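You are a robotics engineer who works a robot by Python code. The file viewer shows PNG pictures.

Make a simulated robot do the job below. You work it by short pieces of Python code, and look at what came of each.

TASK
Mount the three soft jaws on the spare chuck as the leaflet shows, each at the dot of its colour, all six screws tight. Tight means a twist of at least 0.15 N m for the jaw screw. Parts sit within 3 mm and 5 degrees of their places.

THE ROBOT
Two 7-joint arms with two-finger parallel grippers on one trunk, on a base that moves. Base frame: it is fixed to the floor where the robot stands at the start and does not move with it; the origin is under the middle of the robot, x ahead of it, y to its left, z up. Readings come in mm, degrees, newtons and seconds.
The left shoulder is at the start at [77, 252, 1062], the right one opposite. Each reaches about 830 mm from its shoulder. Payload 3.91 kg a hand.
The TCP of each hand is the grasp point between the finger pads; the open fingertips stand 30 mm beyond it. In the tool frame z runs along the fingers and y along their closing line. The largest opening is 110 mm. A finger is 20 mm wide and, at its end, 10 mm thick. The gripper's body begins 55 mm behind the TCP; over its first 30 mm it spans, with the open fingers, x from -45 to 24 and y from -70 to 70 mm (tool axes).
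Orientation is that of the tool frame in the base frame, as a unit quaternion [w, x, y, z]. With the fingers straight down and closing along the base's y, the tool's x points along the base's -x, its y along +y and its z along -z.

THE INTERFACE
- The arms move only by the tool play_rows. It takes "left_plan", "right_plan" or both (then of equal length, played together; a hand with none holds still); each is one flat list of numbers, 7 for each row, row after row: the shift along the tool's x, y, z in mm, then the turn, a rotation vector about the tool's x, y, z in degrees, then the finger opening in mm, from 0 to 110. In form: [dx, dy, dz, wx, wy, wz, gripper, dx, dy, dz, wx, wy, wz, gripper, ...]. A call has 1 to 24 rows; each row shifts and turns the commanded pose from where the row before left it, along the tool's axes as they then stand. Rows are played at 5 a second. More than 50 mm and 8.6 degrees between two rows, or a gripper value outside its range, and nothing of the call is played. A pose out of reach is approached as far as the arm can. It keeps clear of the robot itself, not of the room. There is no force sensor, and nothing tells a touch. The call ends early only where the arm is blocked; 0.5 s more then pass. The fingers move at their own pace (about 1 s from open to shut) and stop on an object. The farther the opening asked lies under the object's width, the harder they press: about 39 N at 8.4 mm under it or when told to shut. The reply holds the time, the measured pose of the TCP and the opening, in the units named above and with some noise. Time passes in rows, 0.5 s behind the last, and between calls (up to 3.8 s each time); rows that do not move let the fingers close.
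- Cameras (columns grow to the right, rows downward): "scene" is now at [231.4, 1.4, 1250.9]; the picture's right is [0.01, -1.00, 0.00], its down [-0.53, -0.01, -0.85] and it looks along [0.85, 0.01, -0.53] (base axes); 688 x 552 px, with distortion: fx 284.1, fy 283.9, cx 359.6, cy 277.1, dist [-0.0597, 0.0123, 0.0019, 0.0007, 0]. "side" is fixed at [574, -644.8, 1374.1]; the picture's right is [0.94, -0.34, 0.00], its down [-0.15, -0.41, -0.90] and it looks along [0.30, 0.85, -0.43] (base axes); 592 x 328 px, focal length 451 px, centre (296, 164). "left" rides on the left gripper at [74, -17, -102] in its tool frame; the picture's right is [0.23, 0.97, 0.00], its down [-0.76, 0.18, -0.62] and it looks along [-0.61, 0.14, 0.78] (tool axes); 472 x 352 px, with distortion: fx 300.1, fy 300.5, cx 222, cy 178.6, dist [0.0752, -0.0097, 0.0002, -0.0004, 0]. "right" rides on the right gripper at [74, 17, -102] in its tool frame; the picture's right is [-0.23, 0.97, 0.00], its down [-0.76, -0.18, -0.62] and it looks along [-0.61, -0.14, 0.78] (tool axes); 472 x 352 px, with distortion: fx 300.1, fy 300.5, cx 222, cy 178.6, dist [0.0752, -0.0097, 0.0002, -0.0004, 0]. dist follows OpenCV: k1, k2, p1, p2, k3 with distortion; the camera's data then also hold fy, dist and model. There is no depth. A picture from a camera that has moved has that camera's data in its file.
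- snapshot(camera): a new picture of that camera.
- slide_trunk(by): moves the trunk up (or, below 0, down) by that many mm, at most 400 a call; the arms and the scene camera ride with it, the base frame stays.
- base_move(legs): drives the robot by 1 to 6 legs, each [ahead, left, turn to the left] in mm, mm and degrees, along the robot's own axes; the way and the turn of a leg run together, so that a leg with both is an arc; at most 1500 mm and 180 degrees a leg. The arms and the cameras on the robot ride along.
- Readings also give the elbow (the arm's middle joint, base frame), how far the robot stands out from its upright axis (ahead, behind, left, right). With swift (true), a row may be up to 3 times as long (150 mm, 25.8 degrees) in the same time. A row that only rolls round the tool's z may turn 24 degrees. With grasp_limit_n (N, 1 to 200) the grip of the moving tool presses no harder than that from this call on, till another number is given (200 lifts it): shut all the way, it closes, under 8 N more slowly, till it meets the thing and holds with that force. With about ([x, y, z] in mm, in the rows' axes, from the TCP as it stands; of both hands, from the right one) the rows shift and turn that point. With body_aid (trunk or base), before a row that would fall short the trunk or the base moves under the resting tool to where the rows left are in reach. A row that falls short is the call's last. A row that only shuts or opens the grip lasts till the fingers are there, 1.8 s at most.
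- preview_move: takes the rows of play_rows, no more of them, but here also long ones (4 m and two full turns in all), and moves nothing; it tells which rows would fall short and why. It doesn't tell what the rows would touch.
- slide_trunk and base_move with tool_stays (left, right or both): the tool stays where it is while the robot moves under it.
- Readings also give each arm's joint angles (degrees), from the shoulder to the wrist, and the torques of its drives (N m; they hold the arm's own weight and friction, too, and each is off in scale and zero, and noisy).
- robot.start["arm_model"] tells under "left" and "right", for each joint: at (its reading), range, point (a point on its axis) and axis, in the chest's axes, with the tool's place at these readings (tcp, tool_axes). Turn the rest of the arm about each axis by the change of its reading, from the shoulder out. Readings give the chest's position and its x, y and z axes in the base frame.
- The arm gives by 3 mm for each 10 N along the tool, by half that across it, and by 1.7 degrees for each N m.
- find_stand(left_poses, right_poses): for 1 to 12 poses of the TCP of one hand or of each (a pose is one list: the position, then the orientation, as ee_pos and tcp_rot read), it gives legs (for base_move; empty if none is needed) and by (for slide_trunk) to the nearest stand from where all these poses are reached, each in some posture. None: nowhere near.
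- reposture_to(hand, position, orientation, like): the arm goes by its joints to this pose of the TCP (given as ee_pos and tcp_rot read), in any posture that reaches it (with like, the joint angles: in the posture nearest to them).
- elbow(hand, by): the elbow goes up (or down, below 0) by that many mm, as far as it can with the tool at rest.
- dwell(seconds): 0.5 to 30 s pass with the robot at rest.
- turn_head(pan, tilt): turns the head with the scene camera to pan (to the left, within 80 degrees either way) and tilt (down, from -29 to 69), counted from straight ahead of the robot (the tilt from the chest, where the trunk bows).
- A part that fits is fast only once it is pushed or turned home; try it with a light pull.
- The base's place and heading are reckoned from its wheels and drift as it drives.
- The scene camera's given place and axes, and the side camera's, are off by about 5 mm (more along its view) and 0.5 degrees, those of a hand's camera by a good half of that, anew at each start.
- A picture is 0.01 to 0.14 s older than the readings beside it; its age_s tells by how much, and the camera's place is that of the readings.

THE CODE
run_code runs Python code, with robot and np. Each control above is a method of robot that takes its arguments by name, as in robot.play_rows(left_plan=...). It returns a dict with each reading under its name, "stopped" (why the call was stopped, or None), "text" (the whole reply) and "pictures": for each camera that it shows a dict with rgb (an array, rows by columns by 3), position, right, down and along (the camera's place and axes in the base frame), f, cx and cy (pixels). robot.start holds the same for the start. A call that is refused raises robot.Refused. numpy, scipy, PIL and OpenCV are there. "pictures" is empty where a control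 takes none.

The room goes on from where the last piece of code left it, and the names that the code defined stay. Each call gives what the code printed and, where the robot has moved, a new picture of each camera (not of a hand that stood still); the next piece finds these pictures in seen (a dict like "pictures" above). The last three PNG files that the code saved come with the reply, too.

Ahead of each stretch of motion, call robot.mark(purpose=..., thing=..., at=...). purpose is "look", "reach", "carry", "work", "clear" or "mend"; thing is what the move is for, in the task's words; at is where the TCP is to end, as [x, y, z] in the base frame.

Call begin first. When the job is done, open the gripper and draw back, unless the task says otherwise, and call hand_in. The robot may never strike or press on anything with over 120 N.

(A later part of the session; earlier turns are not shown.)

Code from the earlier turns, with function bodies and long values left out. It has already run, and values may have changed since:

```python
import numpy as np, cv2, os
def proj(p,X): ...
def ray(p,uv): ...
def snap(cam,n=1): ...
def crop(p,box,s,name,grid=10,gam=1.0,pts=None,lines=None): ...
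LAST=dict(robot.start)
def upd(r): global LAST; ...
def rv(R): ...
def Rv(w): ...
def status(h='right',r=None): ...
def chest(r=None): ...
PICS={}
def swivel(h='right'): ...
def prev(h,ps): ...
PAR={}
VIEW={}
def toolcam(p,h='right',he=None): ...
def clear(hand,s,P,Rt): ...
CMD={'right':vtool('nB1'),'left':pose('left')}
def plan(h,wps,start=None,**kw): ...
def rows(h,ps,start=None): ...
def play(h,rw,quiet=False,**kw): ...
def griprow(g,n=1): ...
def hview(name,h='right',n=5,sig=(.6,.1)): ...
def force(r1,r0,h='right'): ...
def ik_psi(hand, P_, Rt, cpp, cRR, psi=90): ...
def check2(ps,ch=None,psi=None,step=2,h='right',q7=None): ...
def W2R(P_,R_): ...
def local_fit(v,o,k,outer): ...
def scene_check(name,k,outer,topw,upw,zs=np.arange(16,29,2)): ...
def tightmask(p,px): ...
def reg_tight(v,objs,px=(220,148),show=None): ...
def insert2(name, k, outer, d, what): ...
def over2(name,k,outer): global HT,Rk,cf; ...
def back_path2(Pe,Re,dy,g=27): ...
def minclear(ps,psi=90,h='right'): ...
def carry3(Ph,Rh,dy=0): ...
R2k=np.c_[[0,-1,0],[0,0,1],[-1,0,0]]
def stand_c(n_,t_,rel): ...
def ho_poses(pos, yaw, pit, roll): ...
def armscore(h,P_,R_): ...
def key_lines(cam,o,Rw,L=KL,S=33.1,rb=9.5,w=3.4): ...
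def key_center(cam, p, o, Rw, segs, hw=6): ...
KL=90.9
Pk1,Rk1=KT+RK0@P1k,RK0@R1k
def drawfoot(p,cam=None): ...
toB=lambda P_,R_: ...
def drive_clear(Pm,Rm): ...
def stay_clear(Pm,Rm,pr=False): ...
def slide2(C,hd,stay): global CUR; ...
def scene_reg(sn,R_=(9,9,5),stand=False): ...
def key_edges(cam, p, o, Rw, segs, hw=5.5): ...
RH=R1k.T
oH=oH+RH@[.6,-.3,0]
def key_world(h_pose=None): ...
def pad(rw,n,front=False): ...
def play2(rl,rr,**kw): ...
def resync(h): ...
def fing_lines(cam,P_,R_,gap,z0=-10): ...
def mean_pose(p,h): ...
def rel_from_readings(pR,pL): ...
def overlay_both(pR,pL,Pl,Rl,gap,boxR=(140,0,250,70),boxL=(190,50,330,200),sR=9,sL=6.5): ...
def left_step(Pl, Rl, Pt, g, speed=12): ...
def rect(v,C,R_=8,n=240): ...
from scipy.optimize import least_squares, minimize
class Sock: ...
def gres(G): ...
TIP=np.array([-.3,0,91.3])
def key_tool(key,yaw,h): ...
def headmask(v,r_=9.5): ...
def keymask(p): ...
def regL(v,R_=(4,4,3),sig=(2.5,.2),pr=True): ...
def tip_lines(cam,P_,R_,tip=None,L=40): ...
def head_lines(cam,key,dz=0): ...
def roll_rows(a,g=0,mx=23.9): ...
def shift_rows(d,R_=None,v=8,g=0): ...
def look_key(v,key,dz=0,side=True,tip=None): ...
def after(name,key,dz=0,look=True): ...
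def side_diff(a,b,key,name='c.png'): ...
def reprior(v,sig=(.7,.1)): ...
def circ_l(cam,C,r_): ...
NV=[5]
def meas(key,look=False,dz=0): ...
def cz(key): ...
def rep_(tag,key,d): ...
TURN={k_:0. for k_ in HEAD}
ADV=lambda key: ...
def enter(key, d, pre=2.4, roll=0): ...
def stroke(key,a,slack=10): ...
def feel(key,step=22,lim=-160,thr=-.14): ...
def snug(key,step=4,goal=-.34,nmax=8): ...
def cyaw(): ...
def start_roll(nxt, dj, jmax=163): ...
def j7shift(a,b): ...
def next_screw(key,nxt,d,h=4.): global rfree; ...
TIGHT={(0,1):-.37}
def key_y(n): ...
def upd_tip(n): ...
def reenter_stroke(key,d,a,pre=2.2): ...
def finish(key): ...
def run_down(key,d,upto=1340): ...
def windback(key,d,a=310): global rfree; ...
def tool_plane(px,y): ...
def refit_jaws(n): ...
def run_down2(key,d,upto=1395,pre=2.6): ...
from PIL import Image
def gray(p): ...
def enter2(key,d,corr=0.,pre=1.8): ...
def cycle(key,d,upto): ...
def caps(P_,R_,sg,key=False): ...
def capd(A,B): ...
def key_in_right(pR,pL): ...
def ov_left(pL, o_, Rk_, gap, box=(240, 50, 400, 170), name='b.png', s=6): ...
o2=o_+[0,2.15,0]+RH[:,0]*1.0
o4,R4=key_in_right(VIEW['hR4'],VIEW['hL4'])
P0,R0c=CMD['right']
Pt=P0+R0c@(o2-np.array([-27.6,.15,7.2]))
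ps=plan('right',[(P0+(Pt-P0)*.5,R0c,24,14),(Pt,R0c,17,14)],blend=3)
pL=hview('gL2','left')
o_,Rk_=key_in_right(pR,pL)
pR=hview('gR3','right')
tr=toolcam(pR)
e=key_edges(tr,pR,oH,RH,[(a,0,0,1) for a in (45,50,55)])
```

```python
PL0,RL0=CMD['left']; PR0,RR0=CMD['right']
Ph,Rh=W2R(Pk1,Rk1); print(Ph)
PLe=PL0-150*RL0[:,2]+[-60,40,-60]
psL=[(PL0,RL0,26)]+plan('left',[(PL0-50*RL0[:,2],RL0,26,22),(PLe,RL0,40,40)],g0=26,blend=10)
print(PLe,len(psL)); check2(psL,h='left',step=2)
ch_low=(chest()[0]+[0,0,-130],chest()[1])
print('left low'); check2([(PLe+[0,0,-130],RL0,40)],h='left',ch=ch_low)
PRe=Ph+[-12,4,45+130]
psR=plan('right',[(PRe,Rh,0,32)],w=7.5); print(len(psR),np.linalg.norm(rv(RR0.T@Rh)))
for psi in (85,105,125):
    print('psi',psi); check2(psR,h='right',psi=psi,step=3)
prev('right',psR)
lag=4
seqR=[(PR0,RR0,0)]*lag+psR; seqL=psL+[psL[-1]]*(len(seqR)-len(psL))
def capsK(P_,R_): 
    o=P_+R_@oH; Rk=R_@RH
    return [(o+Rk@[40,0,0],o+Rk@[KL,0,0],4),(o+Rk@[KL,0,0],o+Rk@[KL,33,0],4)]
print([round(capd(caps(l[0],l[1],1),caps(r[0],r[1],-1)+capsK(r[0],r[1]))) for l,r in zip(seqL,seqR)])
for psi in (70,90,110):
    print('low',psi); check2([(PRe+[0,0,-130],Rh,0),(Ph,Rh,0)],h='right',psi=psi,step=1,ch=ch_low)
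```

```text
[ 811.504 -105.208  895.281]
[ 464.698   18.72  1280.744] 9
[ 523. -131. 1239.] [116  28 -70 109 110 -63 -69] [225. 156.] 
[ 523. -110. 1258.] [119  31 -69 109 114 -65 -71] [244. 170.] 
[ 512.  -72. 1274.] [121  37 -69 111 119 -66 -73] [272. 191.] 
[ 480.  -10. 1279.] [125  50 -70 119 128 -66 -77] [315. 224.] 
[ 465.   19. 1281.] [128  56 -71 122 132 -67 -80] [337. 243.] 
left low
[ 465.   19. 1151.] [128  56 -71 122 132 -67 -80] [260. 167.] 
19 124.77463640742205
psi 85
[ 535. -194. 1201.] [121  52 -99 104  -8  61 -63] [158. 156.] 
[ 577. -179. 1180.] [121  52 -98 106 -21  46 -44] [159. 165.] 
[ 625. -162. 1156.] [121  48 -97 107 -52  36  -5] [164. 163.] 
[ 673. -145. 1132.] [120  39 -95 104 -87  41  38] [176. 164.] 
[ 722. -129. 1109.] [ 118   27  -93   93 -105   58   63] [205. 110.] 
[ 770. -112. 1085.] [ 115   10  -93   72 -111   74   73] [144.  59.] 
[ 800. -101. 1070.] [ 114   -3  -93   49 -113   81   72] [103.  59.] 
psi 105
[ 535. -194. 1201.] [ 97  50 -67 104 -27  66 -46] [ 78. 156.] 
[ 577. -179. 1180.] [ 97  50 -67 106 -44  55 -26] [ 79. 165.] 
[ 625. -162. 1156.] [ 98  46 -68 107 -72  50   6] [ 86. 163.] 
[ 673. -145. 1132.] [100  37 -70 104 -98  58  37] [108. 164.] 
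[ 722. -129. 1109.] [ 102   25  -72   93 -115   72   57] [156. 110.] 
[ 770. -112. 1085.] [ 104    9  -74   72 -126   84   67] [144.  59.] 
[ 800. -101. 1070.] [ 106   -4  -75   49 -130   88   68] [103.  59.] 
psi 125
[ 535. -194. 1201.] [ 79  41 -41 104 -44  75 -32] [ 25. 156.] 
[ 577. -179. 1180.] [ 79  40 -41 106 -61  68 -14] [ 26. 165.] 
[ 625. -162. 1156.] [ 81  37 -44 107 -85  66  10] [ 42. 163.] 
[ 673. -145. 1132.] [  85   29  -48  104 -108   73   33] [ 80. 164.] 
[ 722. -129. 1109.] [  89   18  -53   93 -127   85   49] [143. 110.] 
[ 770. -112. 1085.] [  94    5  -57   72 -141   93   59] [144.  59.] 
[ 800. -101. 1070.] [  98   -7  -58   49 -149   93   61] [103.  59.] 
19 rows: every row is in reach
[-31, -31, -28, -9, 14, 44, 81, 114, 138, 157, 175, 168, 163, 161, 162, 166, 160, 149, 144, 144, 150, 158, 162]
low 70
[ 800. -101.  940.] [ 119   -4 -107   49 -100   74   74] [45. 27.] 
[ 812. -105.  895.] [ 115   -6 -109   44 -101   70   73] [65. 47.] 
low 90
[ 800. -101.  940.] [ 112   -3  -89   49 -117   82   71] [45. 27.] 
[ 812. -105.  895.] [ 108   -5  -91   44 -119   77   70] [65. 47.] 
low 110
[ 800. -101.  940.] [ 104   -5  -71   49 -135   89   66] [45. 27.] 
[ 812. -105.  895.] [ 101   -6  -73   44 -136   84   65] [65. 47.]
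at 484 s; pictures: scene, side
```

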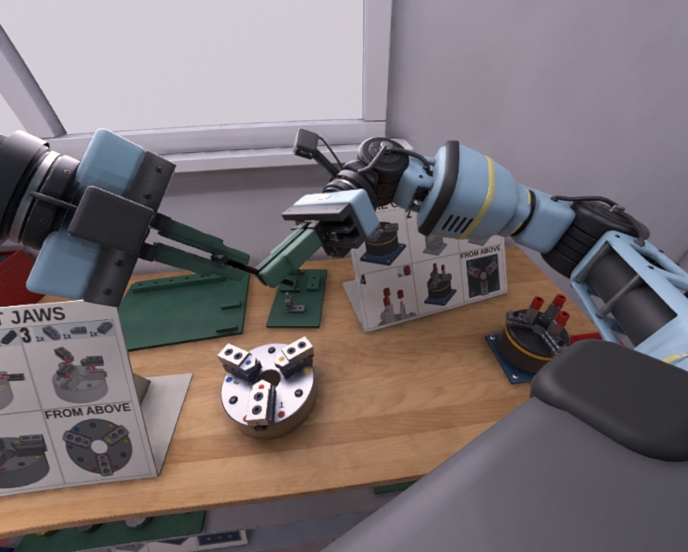

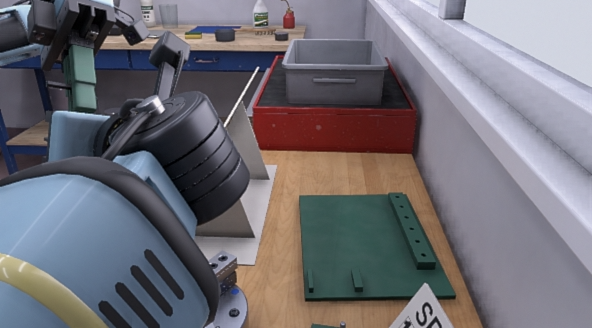

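```python
PRe=Ph+[-8,-14,42+130]
Rm_=RR0@Rv(rv(RR0.T@Rh)*.27)
psR=plan('right',[(np.array([660,-175,1165.]),Rm_,0,34),(PRe,Rh,0,34)],w=7.8,blend=60); print(len(psR))
for psi in (105,125): print(psi,[tuple(int(v) for v in clear('right',ik_psi('right',P_,R_,*chest(),psi),P_,R_)) for P_,R_,g in psR])
print('descent',[tuple(int(v) for v in clear('right',ik_psi('right',PRe+[0,0,-z],Rh,chest()[0]+[0,0,-z],chest()[1],100),PRe+[0,0,-z],Rh)) for z in range(0,131,13)])
seqR=[(PR0,RR0,0)]*5+psR; seqL=psL+[psL[-1]]*(len(seqR)-len(psL))
dd=[round(capd(caps(l[0],l[1],1),caps(r[0],r[1],-1)+capsK(r[0],r[1]))) for l,r in zip(seqL,seqR)]; print(dd,len(seqR))
assert min(dd[6:])>50
robot.mark(purpose='clear',thing='hex key',at=[float(x) for x in PLe])
rl=np.array(rows('left',seqL),float); rr=np.array(rows('right',seqR),float); rl[0,:6]=0; rr[:5,:6]=0
play('left',rl[:1],quiet=True); print(LAST['left_finger_gap'],LAST['right_finger_gap'])
pR=hview('gR4','right'); tr=toolcam(pR); e=key_edges(tr,pR,oH,RH,[(a,0,0,1) for a in (45,50,55)]); print(e[:,4])
if LAST['left_finger_gap']>20 and LAST['right_finger_gap']>4.5 and abs(np.median(e[:,4]))<1.5:
    robot.mark(purpose='carry',thing='hex key back to its rests',at=[float(x) for x in PRe])
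    r=play2(rl[1:],rr[1:]); print(swivel('right'))
```

```text
19
105 [(78, 153), (80, 148), (82, 141), (85, 135), (89, 133), (93, 131), (97, 129), (102, 130), (108, 133), (116, 136), (127, 142), (141, 135), (158, 117), (178, 100), (176, 86), (152, 76), (130, 71), (117, 72), (112, 72)]
125 [(26, 153), (28, 148), (34, 141), (41, 135), (49, 133), (56, 131), (62, 129), (70, 130), (79, 133), (91, 136), (106, 142), (124, 135), (145, 117), (168, 100), (176, 86), (152, 76), (130, 71), (117, 72), (112, 72)]
descent [(112, 72), (103, 71), (94, 72), (87, 68), (80, 61), (74, 56), (69, 51), (65, 47), (63, 45), (63, 45), (63, 45)]
[-31, -31, -28, -9, 14, 47, 83, 118, 149, 174, 200, 205, 200, 196, 193, 193, 196, 186, 174, 166, 163, 165, 170, 172] 24
26.6 5.5
gR4 cam-cmd [ 0.46  -0.009  0.466] [-0.011  0.236 -0.066] read-cmd [-1.274  1.265  0.697]
[0.075 0.125 0.025]
t=490.5 left P=[ 462.7   18.9 1279.1] z=[-0.005 -0.731 -0.682] x=[ 0.892  0.305 -0.334] gap=39.3 q=[116.8, 53.1, -57.2, 122.7, 126.7, -72.7, -73.7] tq=[11.9, -0.52, 6.83, -3.25, 0.25, 0.72, -0.03] elbow=[385.3, 410.5, 1246.5] chest=[148.5, -92.2, 1208.8] stopped=None
   read-cmd [-1.998  0.18  -1.644] [0.056 0.113 0.635]
t=490.5 right P=[ 803.5 -119.2 1067.5] z=[ 0.468 -0.158 -0.869] x=[ 0.825 -0.275  0.494] gap=5.5 q=[128.2, -6.8, -127.7, 50.0, -78.0, 63.8, 73.4] tq=[22.45, 2.89, 4.65, -5.29, -0.47, -0.27, -0.08] elbow=[482.4, -284.4, 1292.3] chest=[148.5, -92.2, 1208.8] stopped=None
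   read-cmd [-0.004  0.008  0.219] [ 0.013  0.404 -0.083]
47.5
at 491 s; pictures: scene, right, left, side
```

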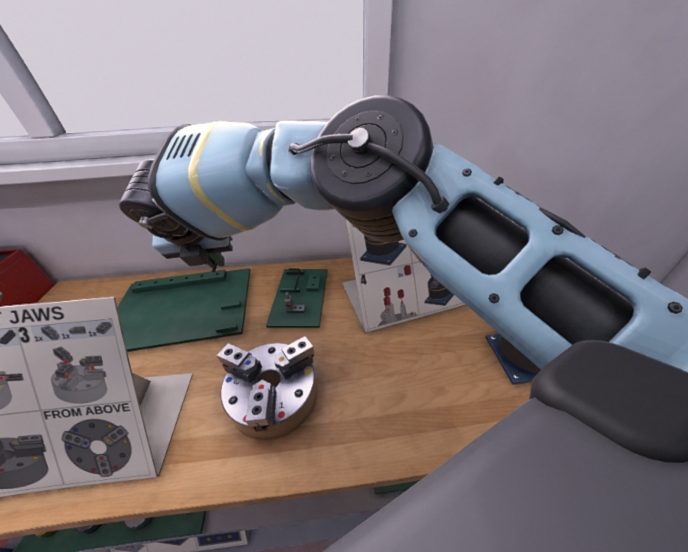

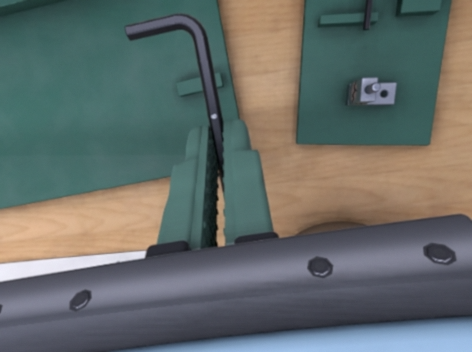

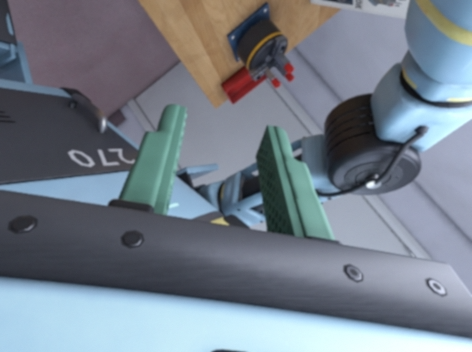

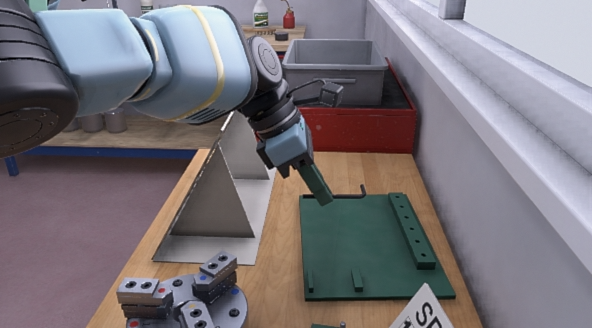

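```python
dsc=[tuple(int(v) for v in clear('right',ik_psi('right',PRe+[0,0,-z],Rh,chest()[0]+[0,0,-z],chest()[1],50),PRe+[0,0,-z],Rh)) for z in range(0,131,13)]; print(dsc)
pR=hview('gR5','right'); tr=toolcam(pR); print(key_edges(tr,pR,oH,RH,[(a,0,0,1) for a in (50,55,60,70,78)]+[(KL,s,1,0) for s in (14,20,28)]))
assert np.min(dsc)>30
robot.mark(purpose='carry',thing='hex key back to its rests',at=[float(x) for x in PRe+[0,0,-130]])
r=upd(robot.slide_trunk(by=-130)); print(r['text'][:300]); status('right'); status('left'); resync('right'); resync('left')
pR=hview('gR6','right'); tr=toolcam(pR)
crop(pR,(110,0,260,150),6,'a.png',gam=.7,lines=key_lines(tr,oH,RH,w=3.3))
```

```text
[(112, 72), (103, 71), (94, 72), (87, 68), (80, 61), (74, 56), (69, 51), (65, 47), (63, 45), (63, 45), (63, 45)]
gR5 cam-cmd [ 0.611  0.356 -0.749] [-0.085  0.249 -0.128] read-cmd [-0.004  0.008  0.219]
[[50.     0.    -3.15   3.3    0.075  6.45 ]
 [55.     0.    -3.2    3.2   -0.     6.4  ]
 [60.     0.    -3.1    3.25   0.075  6.35 ]
 [70.     0.    -3.3    3.2   -0.05   6.5  ]
 [78.     0.    -3.3    3.1   -0.1    6.4  ]
 [90.9   14.    -3.2    3.25   0.025  6.45 ]
 [90.9   20.    -3.15   3.4    0.125  6.55 ]
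 [90.9   28.    -3.1    3.55   0.225  6.65 ]]
clock: 492.7
left_ee_pos: [464.0, 19.0, 1150.1]
left_tcp_rot: [0.387, 0.893, 0.211, -0.096]
left_finger_gap: 39.3
left_joint angles: [110.6, 37.9, -27.1, 127.3, 117.1, -91.5, -56.7]
left_joint torques: [12.74, 1.4, 4.54, -2.29, -0.02, 0.87, -0.01]
left_elbow: [476.0, 352.8, 1041.2]
right_ee_pos: [80
t=492.7 right P=[ 802.4 -119.5  937.7] z=[ 0.471 -0.159 -0.867] x=[ 0.823 -0.274  0.497] gap=5.5 q=[135.8, 2.3, -107.7, 63.7, -99.6, 75.5, 81.9] tq=[21.33, 1.03, 6.79, -3.18, -0.57, -0.23, -0.01] elbow=[525.6, -330.5, 1139.1] chest=[183.3, -92.2, 1078.5] stopped=None
t=492.7 left P=[ 464.    19.  1150.1] z=[-0.008 -0.731 -0.682] x=[ 0.893  0.302 -0.334] gap=39.3 q=[110.6, 37.9, -27.1, 127.3, 117.1, -91.5, -56.7] tq=[12.74, 1.4, 4.54, -2.29, -0.02, 0.87, -0.01] elbow=[476.0, 352.8, 1041.2] chest=[183.3, -92.2, 1078.5] stopped=None
right cam-read [ 1.25  -0.961 -0.272] [-0.021 -0.087 -0.067]
left cam-read [-0.665  1.381  2.093] [-0.018 -0.16   0.051]
gR6 cam-cmd [ 0.625 -0.48  -0.136] [-0.011 -0.044 -0.033] read-cmd [-0.625  0.48   0.136]
at 493 s; pictures: scene, right, left, side, a.png
```

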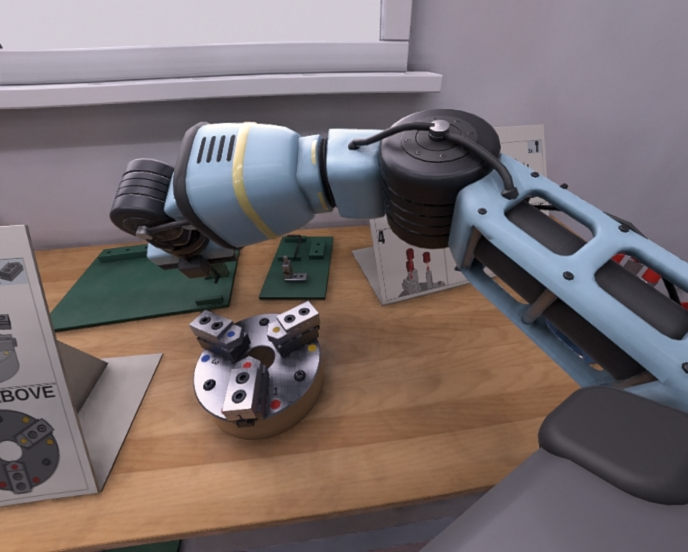

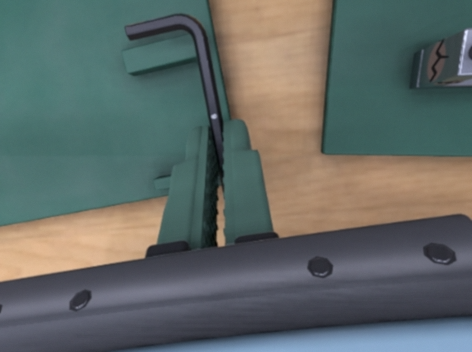

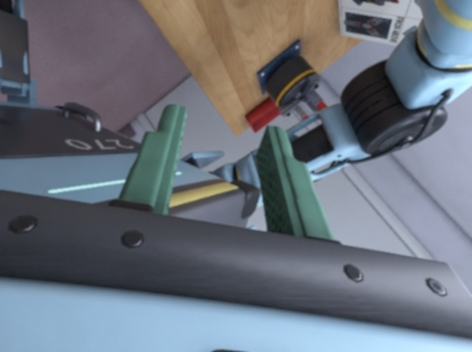

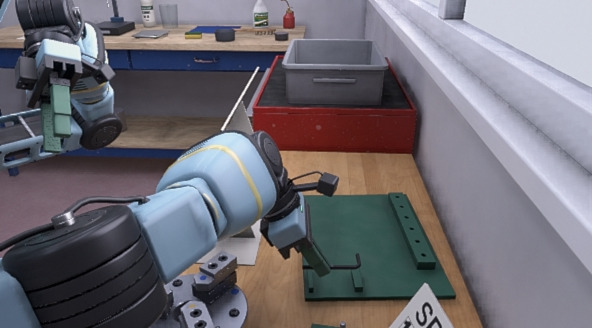

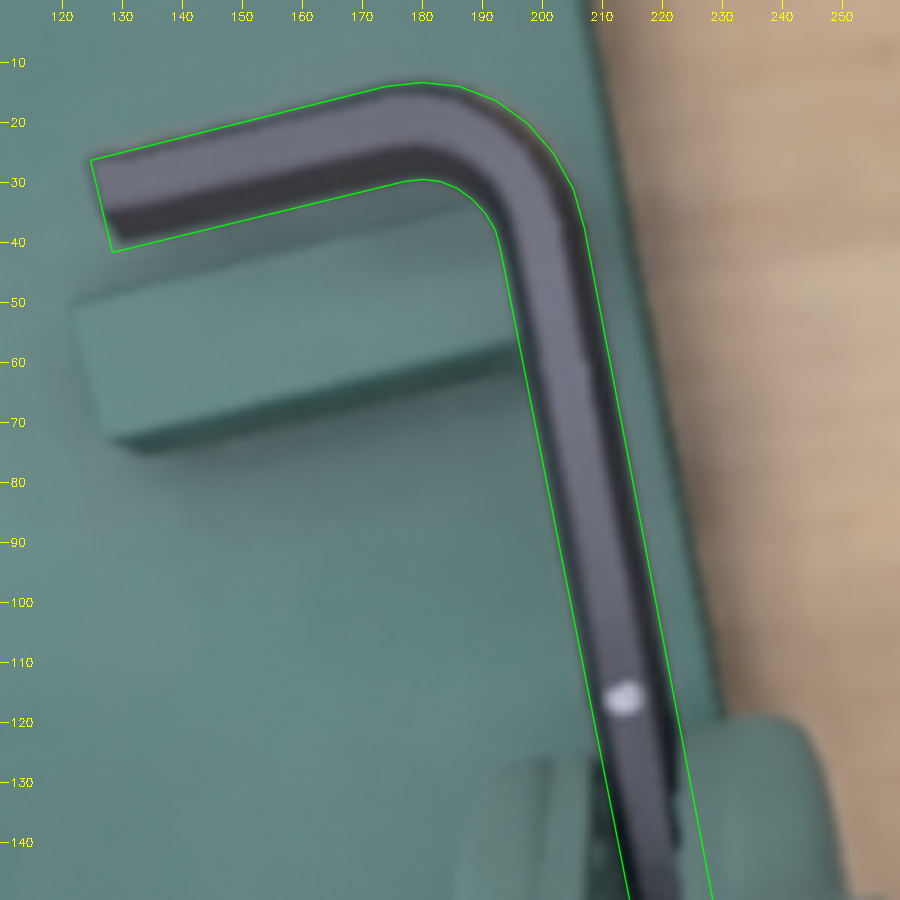

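```python
kb=VIEW['kb']; Pb,Rb=mean_pose(kb,'right'); print(Pb,kb['cmd'][0],kb['base'],LAST['robot x, y, heading'],Ph,rv(Rb@Rh.T),rv(kb['cmd'][1]@Rh.T))
robot.mark(purpose='carry',thing='hex key onto its rests',at=[float(x) for x in Pb])
ps=plan('right',[(Pb+[0,0,20],Rb,0,16),(Pb+[0,0,5.5],Rb,0,10)],blend=8)
play('right',rows('right',ps))
pR=hview('gR7','right'); print(mean_pose(pR,'right')[0]-Pb)
A=crop(kb,(90,0,270,215),4,'a.png',gam=.6); B=crop(pR,(90,0,270,215),4,'a.png',gam=.6); Image.fromarray(np.hstack([A,B])).save('a.png')
```

```text
[ 812.909 -100.918  895.733] [ 812.306 -101.697  894.37 ] (226.1, 124.4, 12.7) [128.1, -92.1, -0.4] [ 811.504 -105.208  895.281] [0.049 0.251 0.054] [ 0.007  0.331 -0.038]
t=494.0 right P=[812.4 -98.8 900.6] z=[ 0.471 -0.159 -0.867] x=[ 0.823 -0.274  0.497] gap=5.5 q=[131.3, -2.5, -108.9, 56.5, -101.2, 73.0, 81.1] tq=[21.85, 0.52, 6.5, -3.03, -0.55, -0.23, -0.08] elbow=[524.5, -301.5, 1114.0] chest=[183.4, -92.3, 1078.5] stopped=None
   cmd [ 812.909 -100.918  901.233] read-cmd [-0.509  2.118 -0.633] [-0.072 -0.065 -0.127]
gR7 cam-cmd [ 0.224  0.378 -0.627] [-0.172 -0.109 -0.135] read-cmd [-0.509  2.118 -0.633]
[-0.142  1.248  4.87 ]
at 494 s; pictures: scene, right, side, a.png
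```

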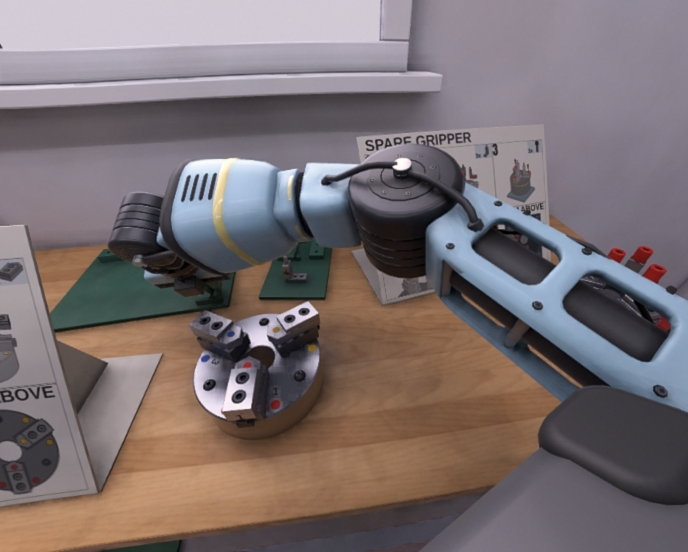

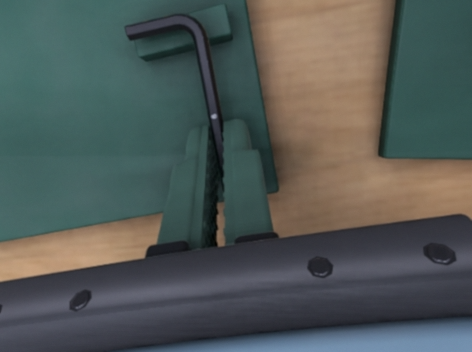

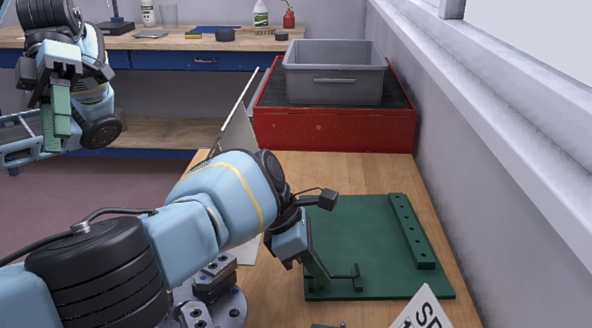

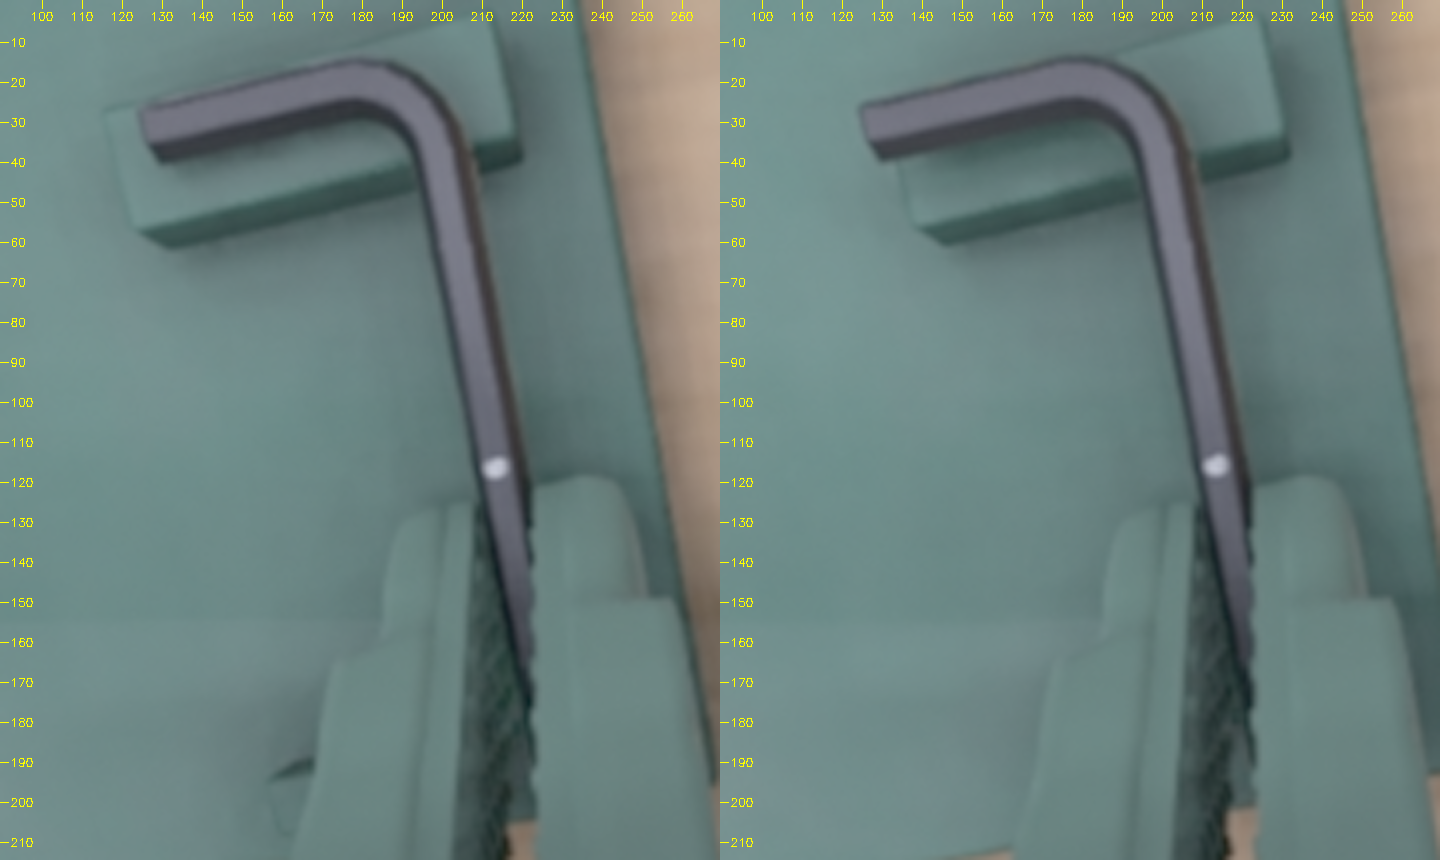

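```python
cam0=toolcam(kb); cam1=toolcam(pR)
# planar points in the key's frame at the pick (u up), from the picture at the pick
def onplane(cam,q,u):
    dd=ray(cam,np.array([q],float))[0]; nn=RH[:,2]; t=((oH+nn*u-cam['position'])@nn)/(dd@nn); return cam['position']+dd*t
import cv2
g0=kb['f32'].mean(2).astype(np.float32); g1=pR['f32'].mean(2).astype(np.float32)
pts=[((123.3,57.2),-3,(138,56.5)),((218.5,33.8),-3,(230.5,32.8)),((132.5,61.5),-14,(146,60.7)),((220,39.7),-14,(232,39))]
X=[];Q=[]
for q0,u,q1 in pts:
    x0,y0=int(round(q0[0])),int(round(q0[1])); T=g0[y0-6:y0+7,x0-6:x0+7]; x1,y1=int(round(q1[0])),int(round(q1[1]))
    S_=cv2.resize(g1[y1-9:y1+10,x1-9:x1+10],None,fx=8,fy=8,interpolation=cv2.INTER_CUBIC); T8=cv2.resize(T,None,fx=8,fy=8,interpolation=cv2.INTER_CUBIC)
    c=cv2.matchTemplate(S_,T8,cv2.TM_CCOEFF_NORMED); iy,ix=np.unravel_index(c.argmax(),c.shape); qq=np.array([x1-3+ix/8+q0[0]-x0,y1-3+iy/8+q0[1]-y0]); print(q1,qq,c.max())
    X.append(onplane(cam0,q0,u)); Q.append(qq)
X=np.array(X);Q=np.array(Q)
o=least_squares(lambda t:(proj(cam1,X-RH@t)-Q).ravel(),np.zeros(3)); print('hand is off by (a,s,u)',o.x,np.abs(o.fun).max())
o2=least_squares(lambda t:(proj(cam1,X-RH@np.r_[t,4.9])-Q).ravel(),np.zeros(2)); print(o2.x,np.abs(o2.fun).max())
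A=crop(kb,(0,130,472,260),3,'a.png',gam=.6); B=crop(pR,(0,130,472,260),3,'a.png',gam=.6); Image.fromarray(np.vstack([A,B])).save('a.png')
```

```text
(138, 56.5) [138.425  56.45 ] 0.98066664
(230.5, 32.8) [230.75   33.675] 0.9892716
(146, 60.7) [147.125  60.75 ] 0.994985
(232, 39) [232.    39.45] 0.98940283
hand is off by (a,s,u) [-0.619  5.54   6.122] 0.47094144256675463
[-0.25   5.731] 0.7832969160005518
at 494 s; pictures: a.png
```

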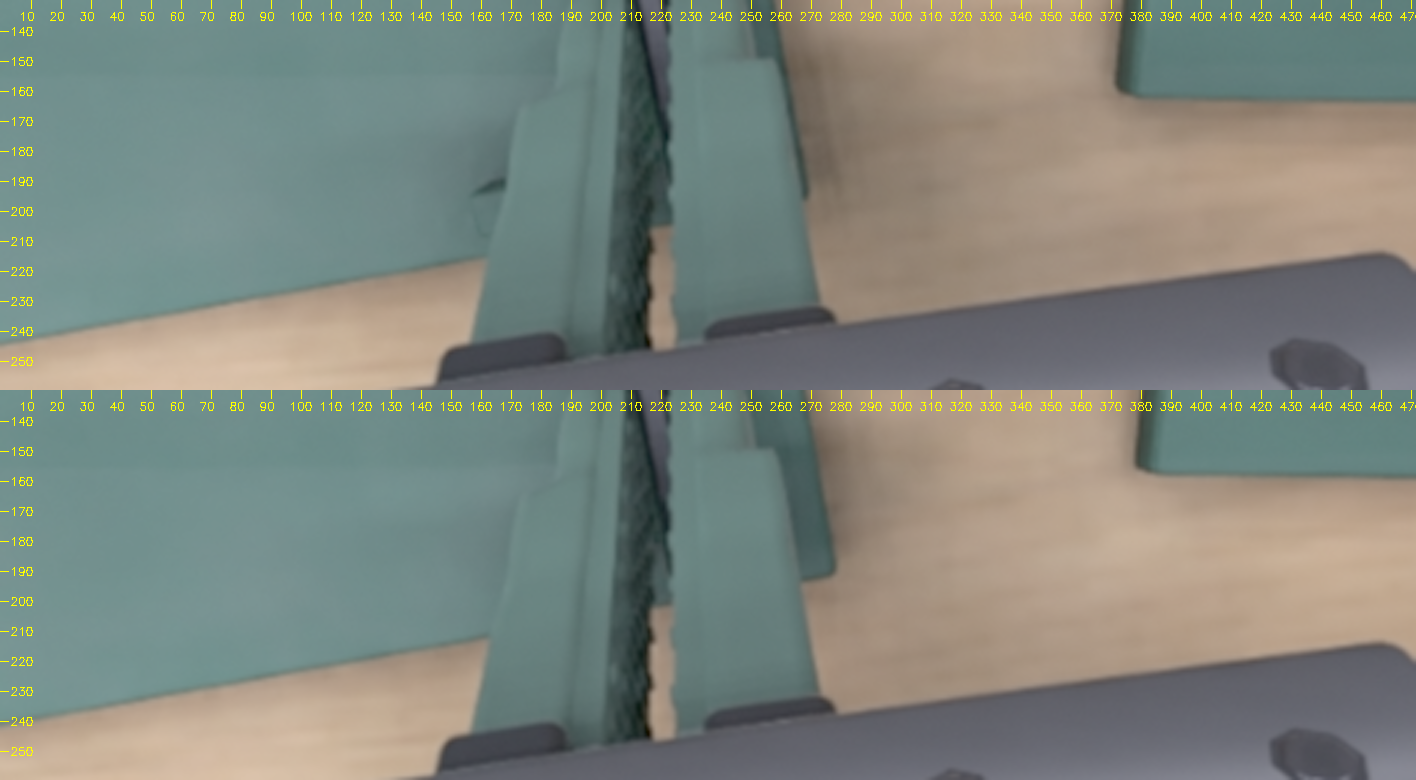

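```python
P0,R0c=CMD['right']; Rk=R0c@RH
Pt=P0+Rk@[.5,-5.6,-5.3]
robot.mark(purpose='carry',thing='hex key onto its rests',at=[float(x) for x in Pt])
r0=LAST
ps=[(P0+Rk@[.3,-3.2,-.8],R0c,0),(P0+Rk@[.5,-5.6,-2.6],R0c,0),(Pt,R0c,0)]
play('right',rows('right',ps)); print(force(LAST,r0,'right'))
pR=hview('gR8','right')
def off_from_kb(pR):
    g1=pR['f32'].mean(2).astype(np.float32); Q=[]; X=[]
    for q0,u in [((123.3,57.2),-3),((218.5,33.8),-3),((132.5,61.5),-14),((220,39.7),-14),((374,160),-14),((60,234),-14)][:5]:
        x0,y0=int(round(q0[0])),int(round(q0[1])); T=g0[y0-6:y0+7,x0-6:x0+7]
        S_=cv2.resize(g1[y0-11:y0+12,x0-11:x0+12],None,fx=8,fy=8,interpolation=cv2.INTER_CUBIC); T8=cv2.resize(T,None,fx=8,fy=8,interpolation=cv2.INTER_CUBIC)
        c=cv2.matchTemplate(S_,T8,cv2.TM_CCOEFF_NORMED); iy,ix=np.unravel_index(c.argmax(),c.shape); Q.append(np.array(q0)+[ix/8-5,iy/8-5]); X.append(onplane(cam0,q0,u))
    X=np.array(X);Q=np.array(Q); o=least_squares(lambda t:(proj(cam1,X-RH@t)-Q).ravel(),np.zeros(3)); return o.x,np.abs(o.fun).max()
print(off_from_kb(pR))
A=crop(kb,(90,0,270,215),4,'a.png',gam=.6); B=crop(pR,(90,0,270,215),4,'a.png',gam=.6); Image.fromarray(np.hstack([A,B])).save('a.png')
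sd=snap('side',8); crop(sd,(285,235,385,310),10,'b.png',gam=.6)
```

```text
t=494.9 right P=[ 810.3 -105.2  895. ] z=[ 0.473 -0.159 -0.867] x=[ 0.823 -0.272  0.499] gap=5.5 q=[131.3, -1.2, -109.3, 58.6, -101.8, 72.6, 82.1] tq=[22.04, 1.31, 6.43, -2.56, -0.45, -0.19, -0.03] elbow=[529.0, -312.3, 1109.4] chest=[183.5, -92.3, 1078.5] stopped=None
   cmd [ 811.597 -106.387  895.934] read-cmd [-1.297  1.187 -0.934] [-0.118 -0.17  -0.013]
[-2.05  -1.601  0.844]
gR8 cam-cmd [-0.139  0.947 -1.14 ] [-0.174 -0.203 -0.188] read-cmd [-1.297  1.187 -0.934]
(array([-0.449, -0.697,  0.563]), np.float64(0.22683399168590768))
at 495 s; pictures: scene, right, side, a.png, b.png
```

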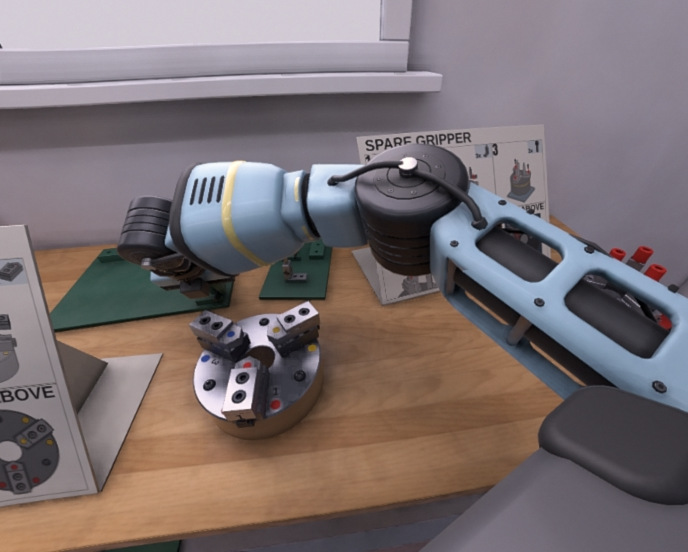

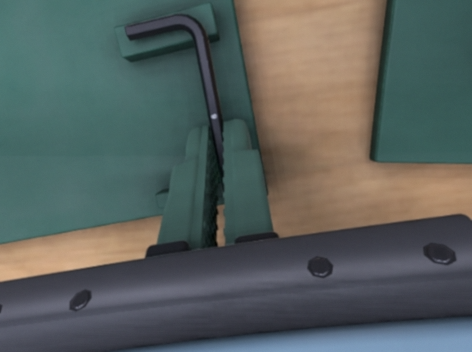

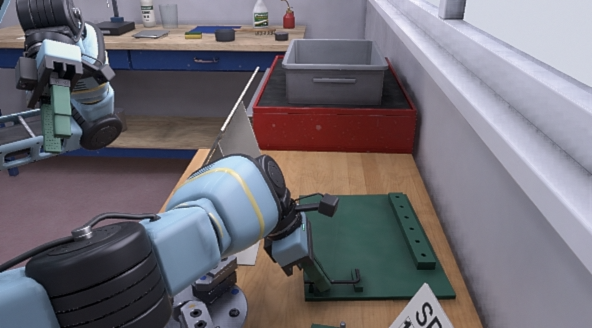

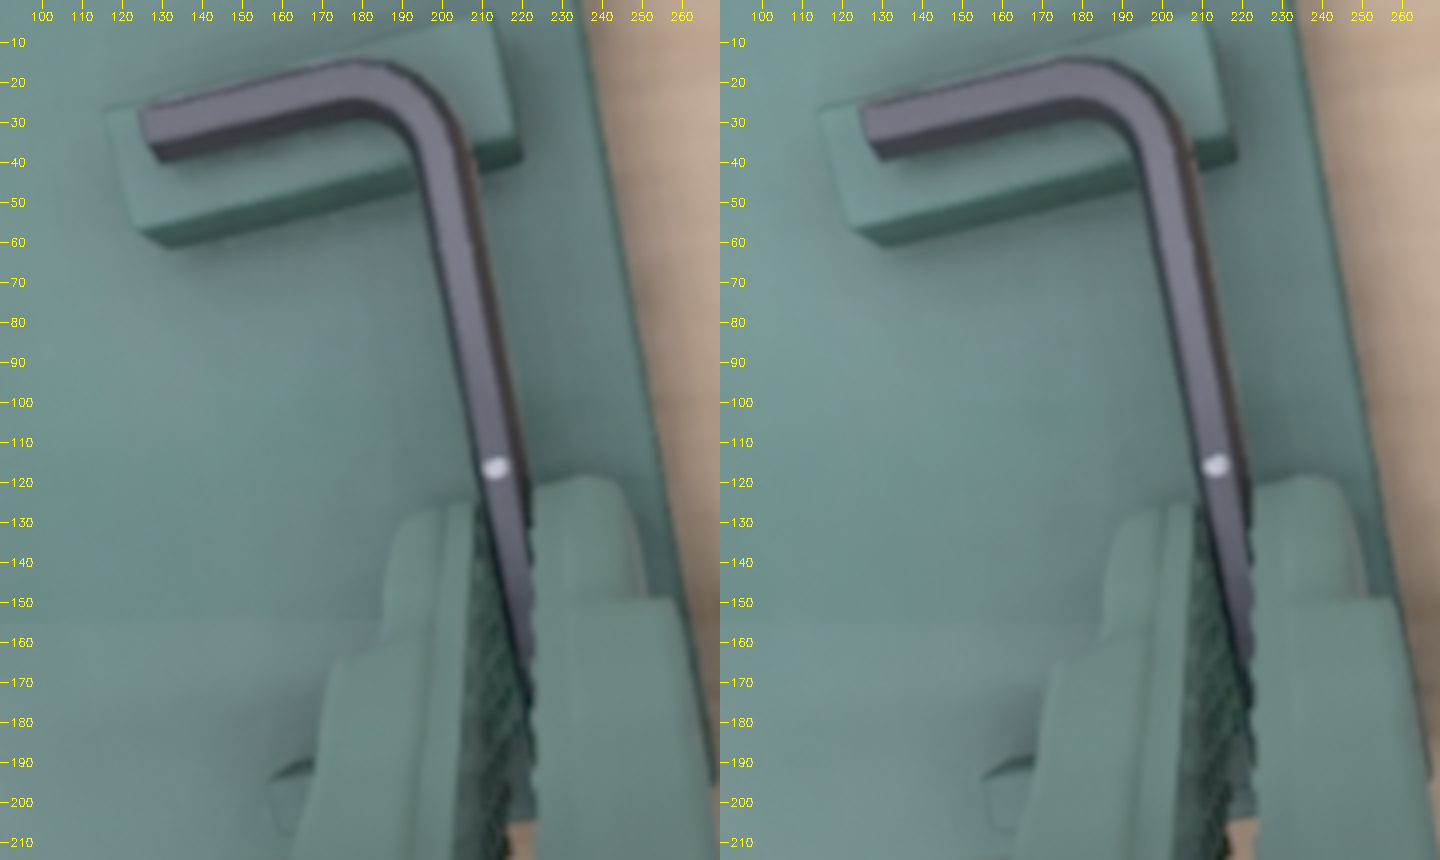

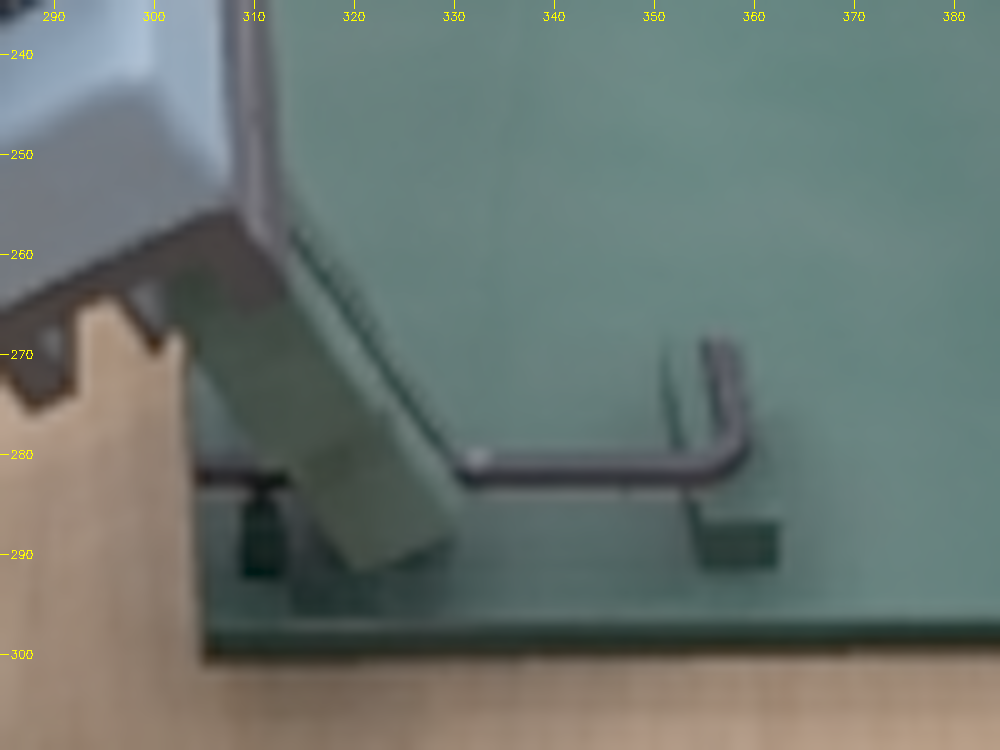

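```python
P0,R0c=CMD['right']; Rk=R0c@RH; P1=P0+Rk@[.3,.4,-.7]
Pend=np.array([765.,-135,1010])
ps=plan('right',[(P1+[-6,0,28],R0c,24,16),(P1+[-18,-16,65],R0c,30,30),(Pend,R0c,40,30)],start=(P1,R0c),g0=22,blend=10)
print(swivel('right'))
for psi in (60,90,110): print(psi,[tuple(int(v) for v in clear('right',ik_psi('right',P_,R_,*chest(),psi),P_,R_)) for P_,R_,g in ps])
print([round(capd(caps(*CMD['left'],1),caps(r[0],r[1],-1))) for r in ps])
assert min(minclear(ps,psi).min() for psi in (60,90,110))>25
play('right',rows('right',[(P1,R0c,0)]),quiet=True)
robot.mark(purpose='clear',thing='hex key',at=[float(x) for x in Pend])
play('right',griprow(22,1),quiet=True); print(LAST['right_finger_gap'])
pR=hview('gR9','right')
play('right',rows('right',ps))
crop(pR,(90,0,290,230),4,'a.png',gam=.6)
sd=snap('side',8); crop(sd,(285,235,385,310),10,'b.png',gam=.6)
```

```text
67.5
60 [(62, 44), (56, 38), (56, 38), (64, 46), (73, 55), (85, 67), (90, 71)]
90 [(62, 44), (56, 38), (56, 38), (64, 46), (73, 55), (85, 67), (90, 71)]
110 [(62, 44), (56, 38), (56, 38), (64, 46), (73, 55), (85, 67), (90, 71)]
[182, 176, 170, 164, 155, 148, 147]
21.5
gR9 cam-cmd [-0.569  1.221 -0.312] [0.06  0.149 0.234] read-cmd [-0.705  1.301 -0.733]
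t=497.9 right P=[ 764.4 -134.5 1009.5] z=[ 0.468 -0.159 -0.869] x=[ 0.827 -0.269  0.494] gap=42.3 q=[143.3, 8.3, -103.4, 75.0, -96.5, 82.7, 84.1] tq=[20.44, 1.3, 7.43, -3.48, -0.5, -0.05, -0.07] elbow=[512.1, -364.9, 1186.1] chest=[183.5, -92.2, 1078.5] stopped=None
   cmd [ 765. -135. 1010.] read-cmd [-0.6  0.5 -0.5] [-0.228  0.215  0.18 ]
at 498 s; pictures: scene, right, side, a.png, b.png
```

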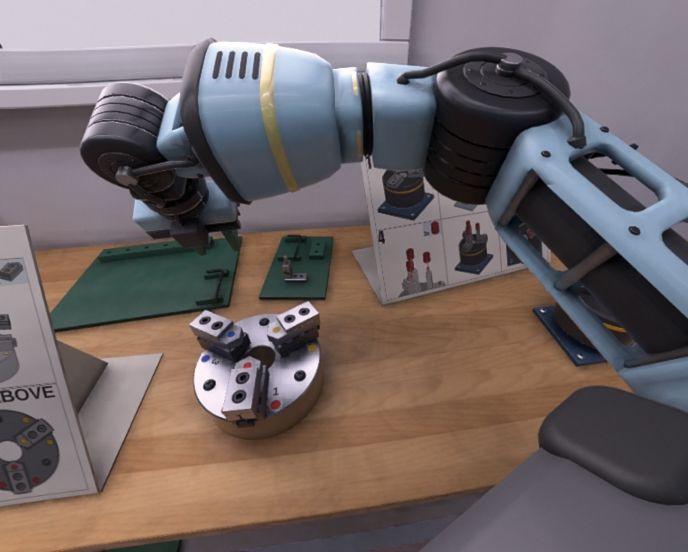

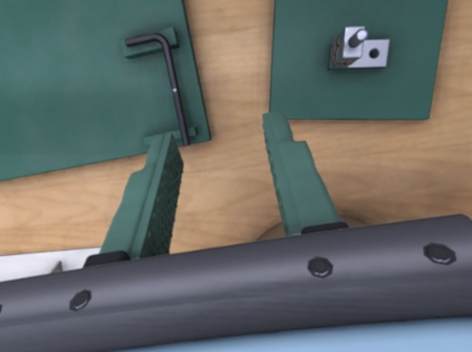

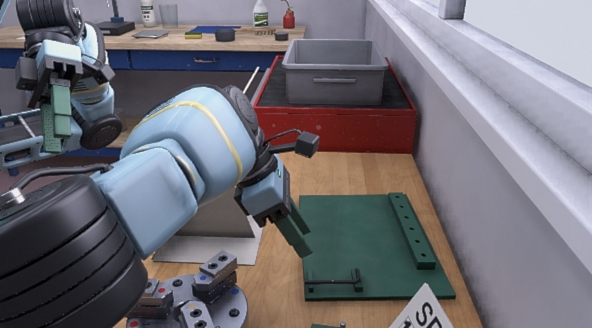

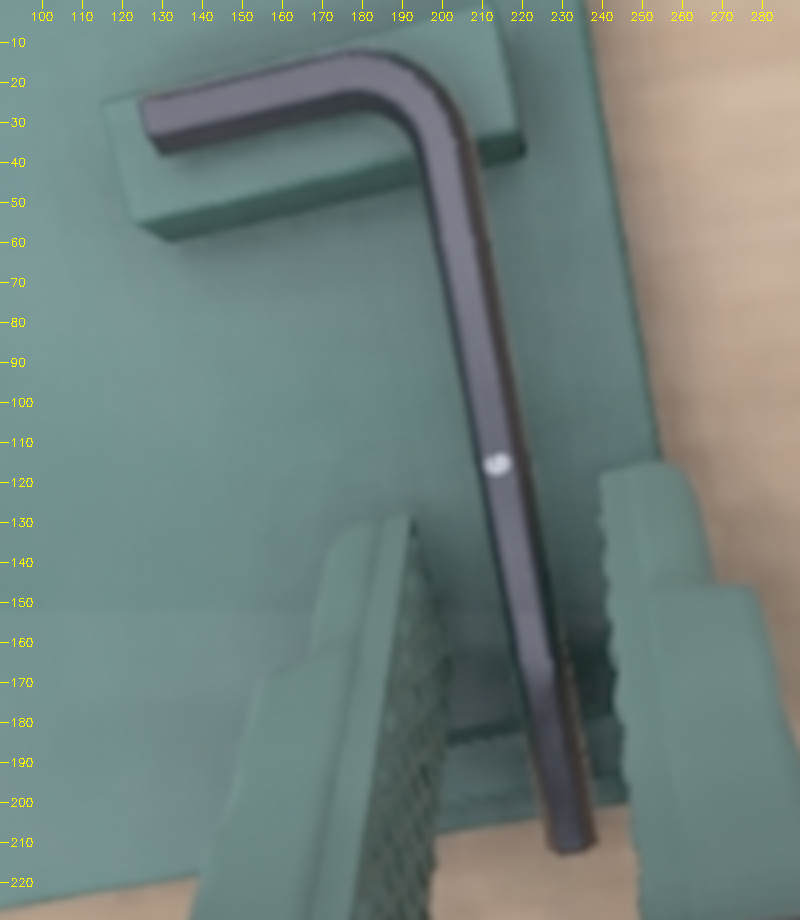

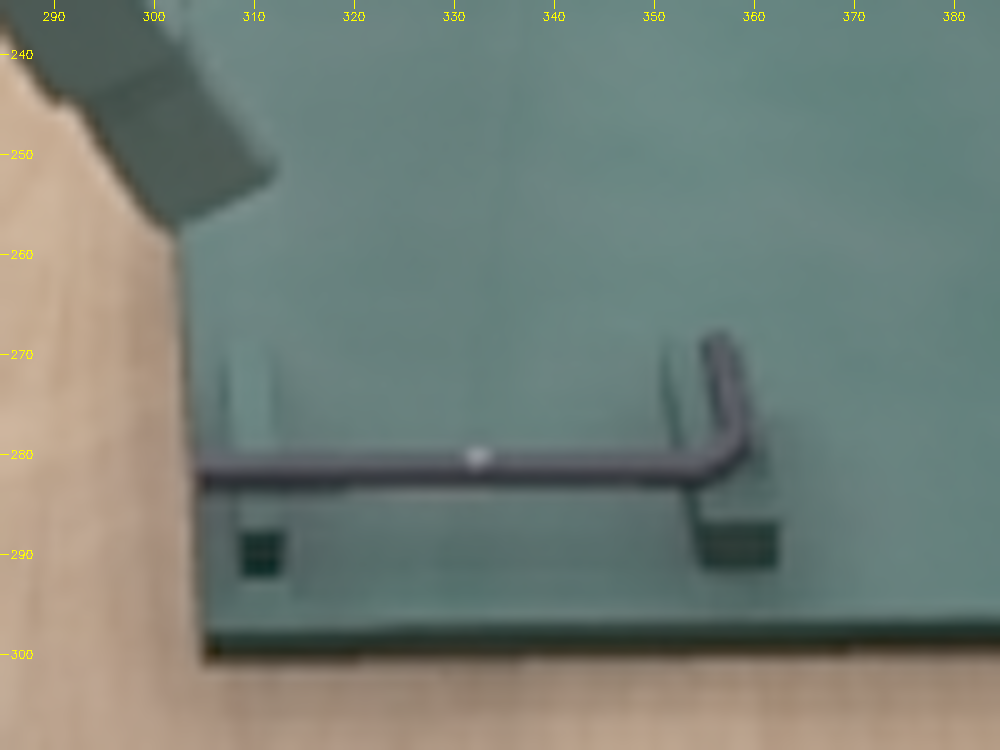

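```python
sc=snap('scene',16); crop(sc,(180,290,340,445),6,'a.png',gam=.9)
for nm in ['u%d'%i for i in range(NV[0]-12,NV[0]+1,3)]:
    old=refit_jaws(nm); print(nm)
    for o in old: PAR['o_'+o][:]=old[o]
s0=robot.start['pictures']; sd=snap('side',8)
Image.fromarray(np.vstack([s0['side']['rgb'],np.clip(sd['f32'],0,255).astype(np.uint8)])).resize((888,984)).save('b.png')
Image.fromarray(s0['scene']['rgb']).resize((1376,1104),Image.BICUBIC).save('c.png')
print(TIGHT,TURN,list(PICS)[:25])
```

```text
JR change [-0.333  0.36   0.035  0.174] vs nominal (array([-0.366,  0.458, -0.983]), np.float64(0.16743792355680398)) 19 [0.229 0.224 0.1   0.482]
JY change [ 0.248 -0.053  0.014  0.543] vs nominal (array([-0.508, -0.611, -0.965]), np.float64(-0.0240123974244284)) 19 [0.13  0.155 0.1   0.415]
JB change [-0.153 -0.397  0.011  0.092] vs nominal (array([-0.086,  0.035, -0.98 ]), np.float64(-0.062047987188407205)) 5 [1.601 1.22  0.1   1.234]
u94
JR change [-0.22   0.358  0.034  0.006] vs nominal (array([-0.26 ,  0.502, -0.984]), np.float64(-0.0006255232444232206)) 19 [0.231 0.226 0.1   0.486]
JY change [0.26  0.072 0.016 0.766] vs nominal (array([-0.385, -0.64 , -0.964]), np.float64(0.19911600929148676)) 20 [0.133 0.159 0.1   0.435]
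JB change [-0.098 -0.47   0.011 -0.113] vs nominal (array([-0.086,  0.127, -0.98 ]), np.float64(-0.26676103685858266)) 7 [1.605 1.215 0.1   0.853]
u97
JR change [ 0.026  0.095  0.035 -0.688] vs nominal (array([ 0.068,  0.358, -0.983]), np.float64(-0.695016274777231)) 28 [0.19  0.344 0.1   0.639]
JY change [-0.215 -0.101 -0.025  0.415] vs nominal (array([-0.498, -0.145, -1.005]), np.float64(-0.15227221424711956)) 40 [0.115 0.135 0.098 0.183]
JB change [ 0.178 -0.111  0.031 -0.277] vs nominal (array([-0.522,  0.008, -0.96 ]), np.float64(-0.4312329746951775)) 58 [0.12  0.14  0.097 0.196]
u100
JR change [-0.093  0.299  0.034  0.056] vs nominal (array([-0.121,  0.495, -0.984]), np.float64(0.04922842539741623)) 18 [0.232 0.232 0.1   0.558]
JY change [0.259 0.178 0.017 0.476] vs nominal (array([-0.281, -0.651, -0.963]), np.float64(-0.09097710730628705)) 20 [0.129 0.155 0.1   0.425]
JB change [-0.117 -0.445  0.011  0.096] vs nominal (array([-0.086,  0.094, -0.98 ]), np.float64(-0.05822420799202632)) 7 [1.6   1.218 0.1   0.861]
u103
JR change [-0.004  0.579  0.031 -0.413] vs nominal (array([-0.148,  0.791, -0.988]), np.float64(-0.41922183114269274)) 27 [0.157 0.106 0.1   0.178]
JY change [ 0.072 -0.172  0.     0.209] vs nominal (array([-0.604, -0.42 , -0.979]), np.float64(-0.35754689110223126)) 57 [0.106 0.108 0.098 0.153]
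JB change [-0.122 -0.438  0.011  0.111] vs nominal (array([-0.086,  0.085, -0.98 ]), np.float64(-0.04266751914852307)) 0 [2.  2.  0.1 2. ]
u106
{(0, 1): -0.37, (0, 0): -0.34, (2, 0): -0.36, (2, 1): -0.36, (1, 0): -0.36, (1, 1): -0.39} {(0, 0): 1450.0, (0, 1): 1459.8999999999999, (1, 0): 1458.4, (1, 1): 1460.0, (2, 0): 1454.4545454545455, (2, 1): 1455.0} ['c1', 'c2', 'm1', 'nB1', 'nB2', 'iR1', 'iR2', 'iR3', 'iR4', 'iR5', 'o1', 'nC1', 'nC2', 'iB1', 'iB1b', 'iB1c', 'iB5', 'nA1', 'nA2', 'iY1', 'iY1b', 'iY1c', 'iY5', 'o2', 'k0']
at 498 s; pictures: a.png, b.png, c.png
```

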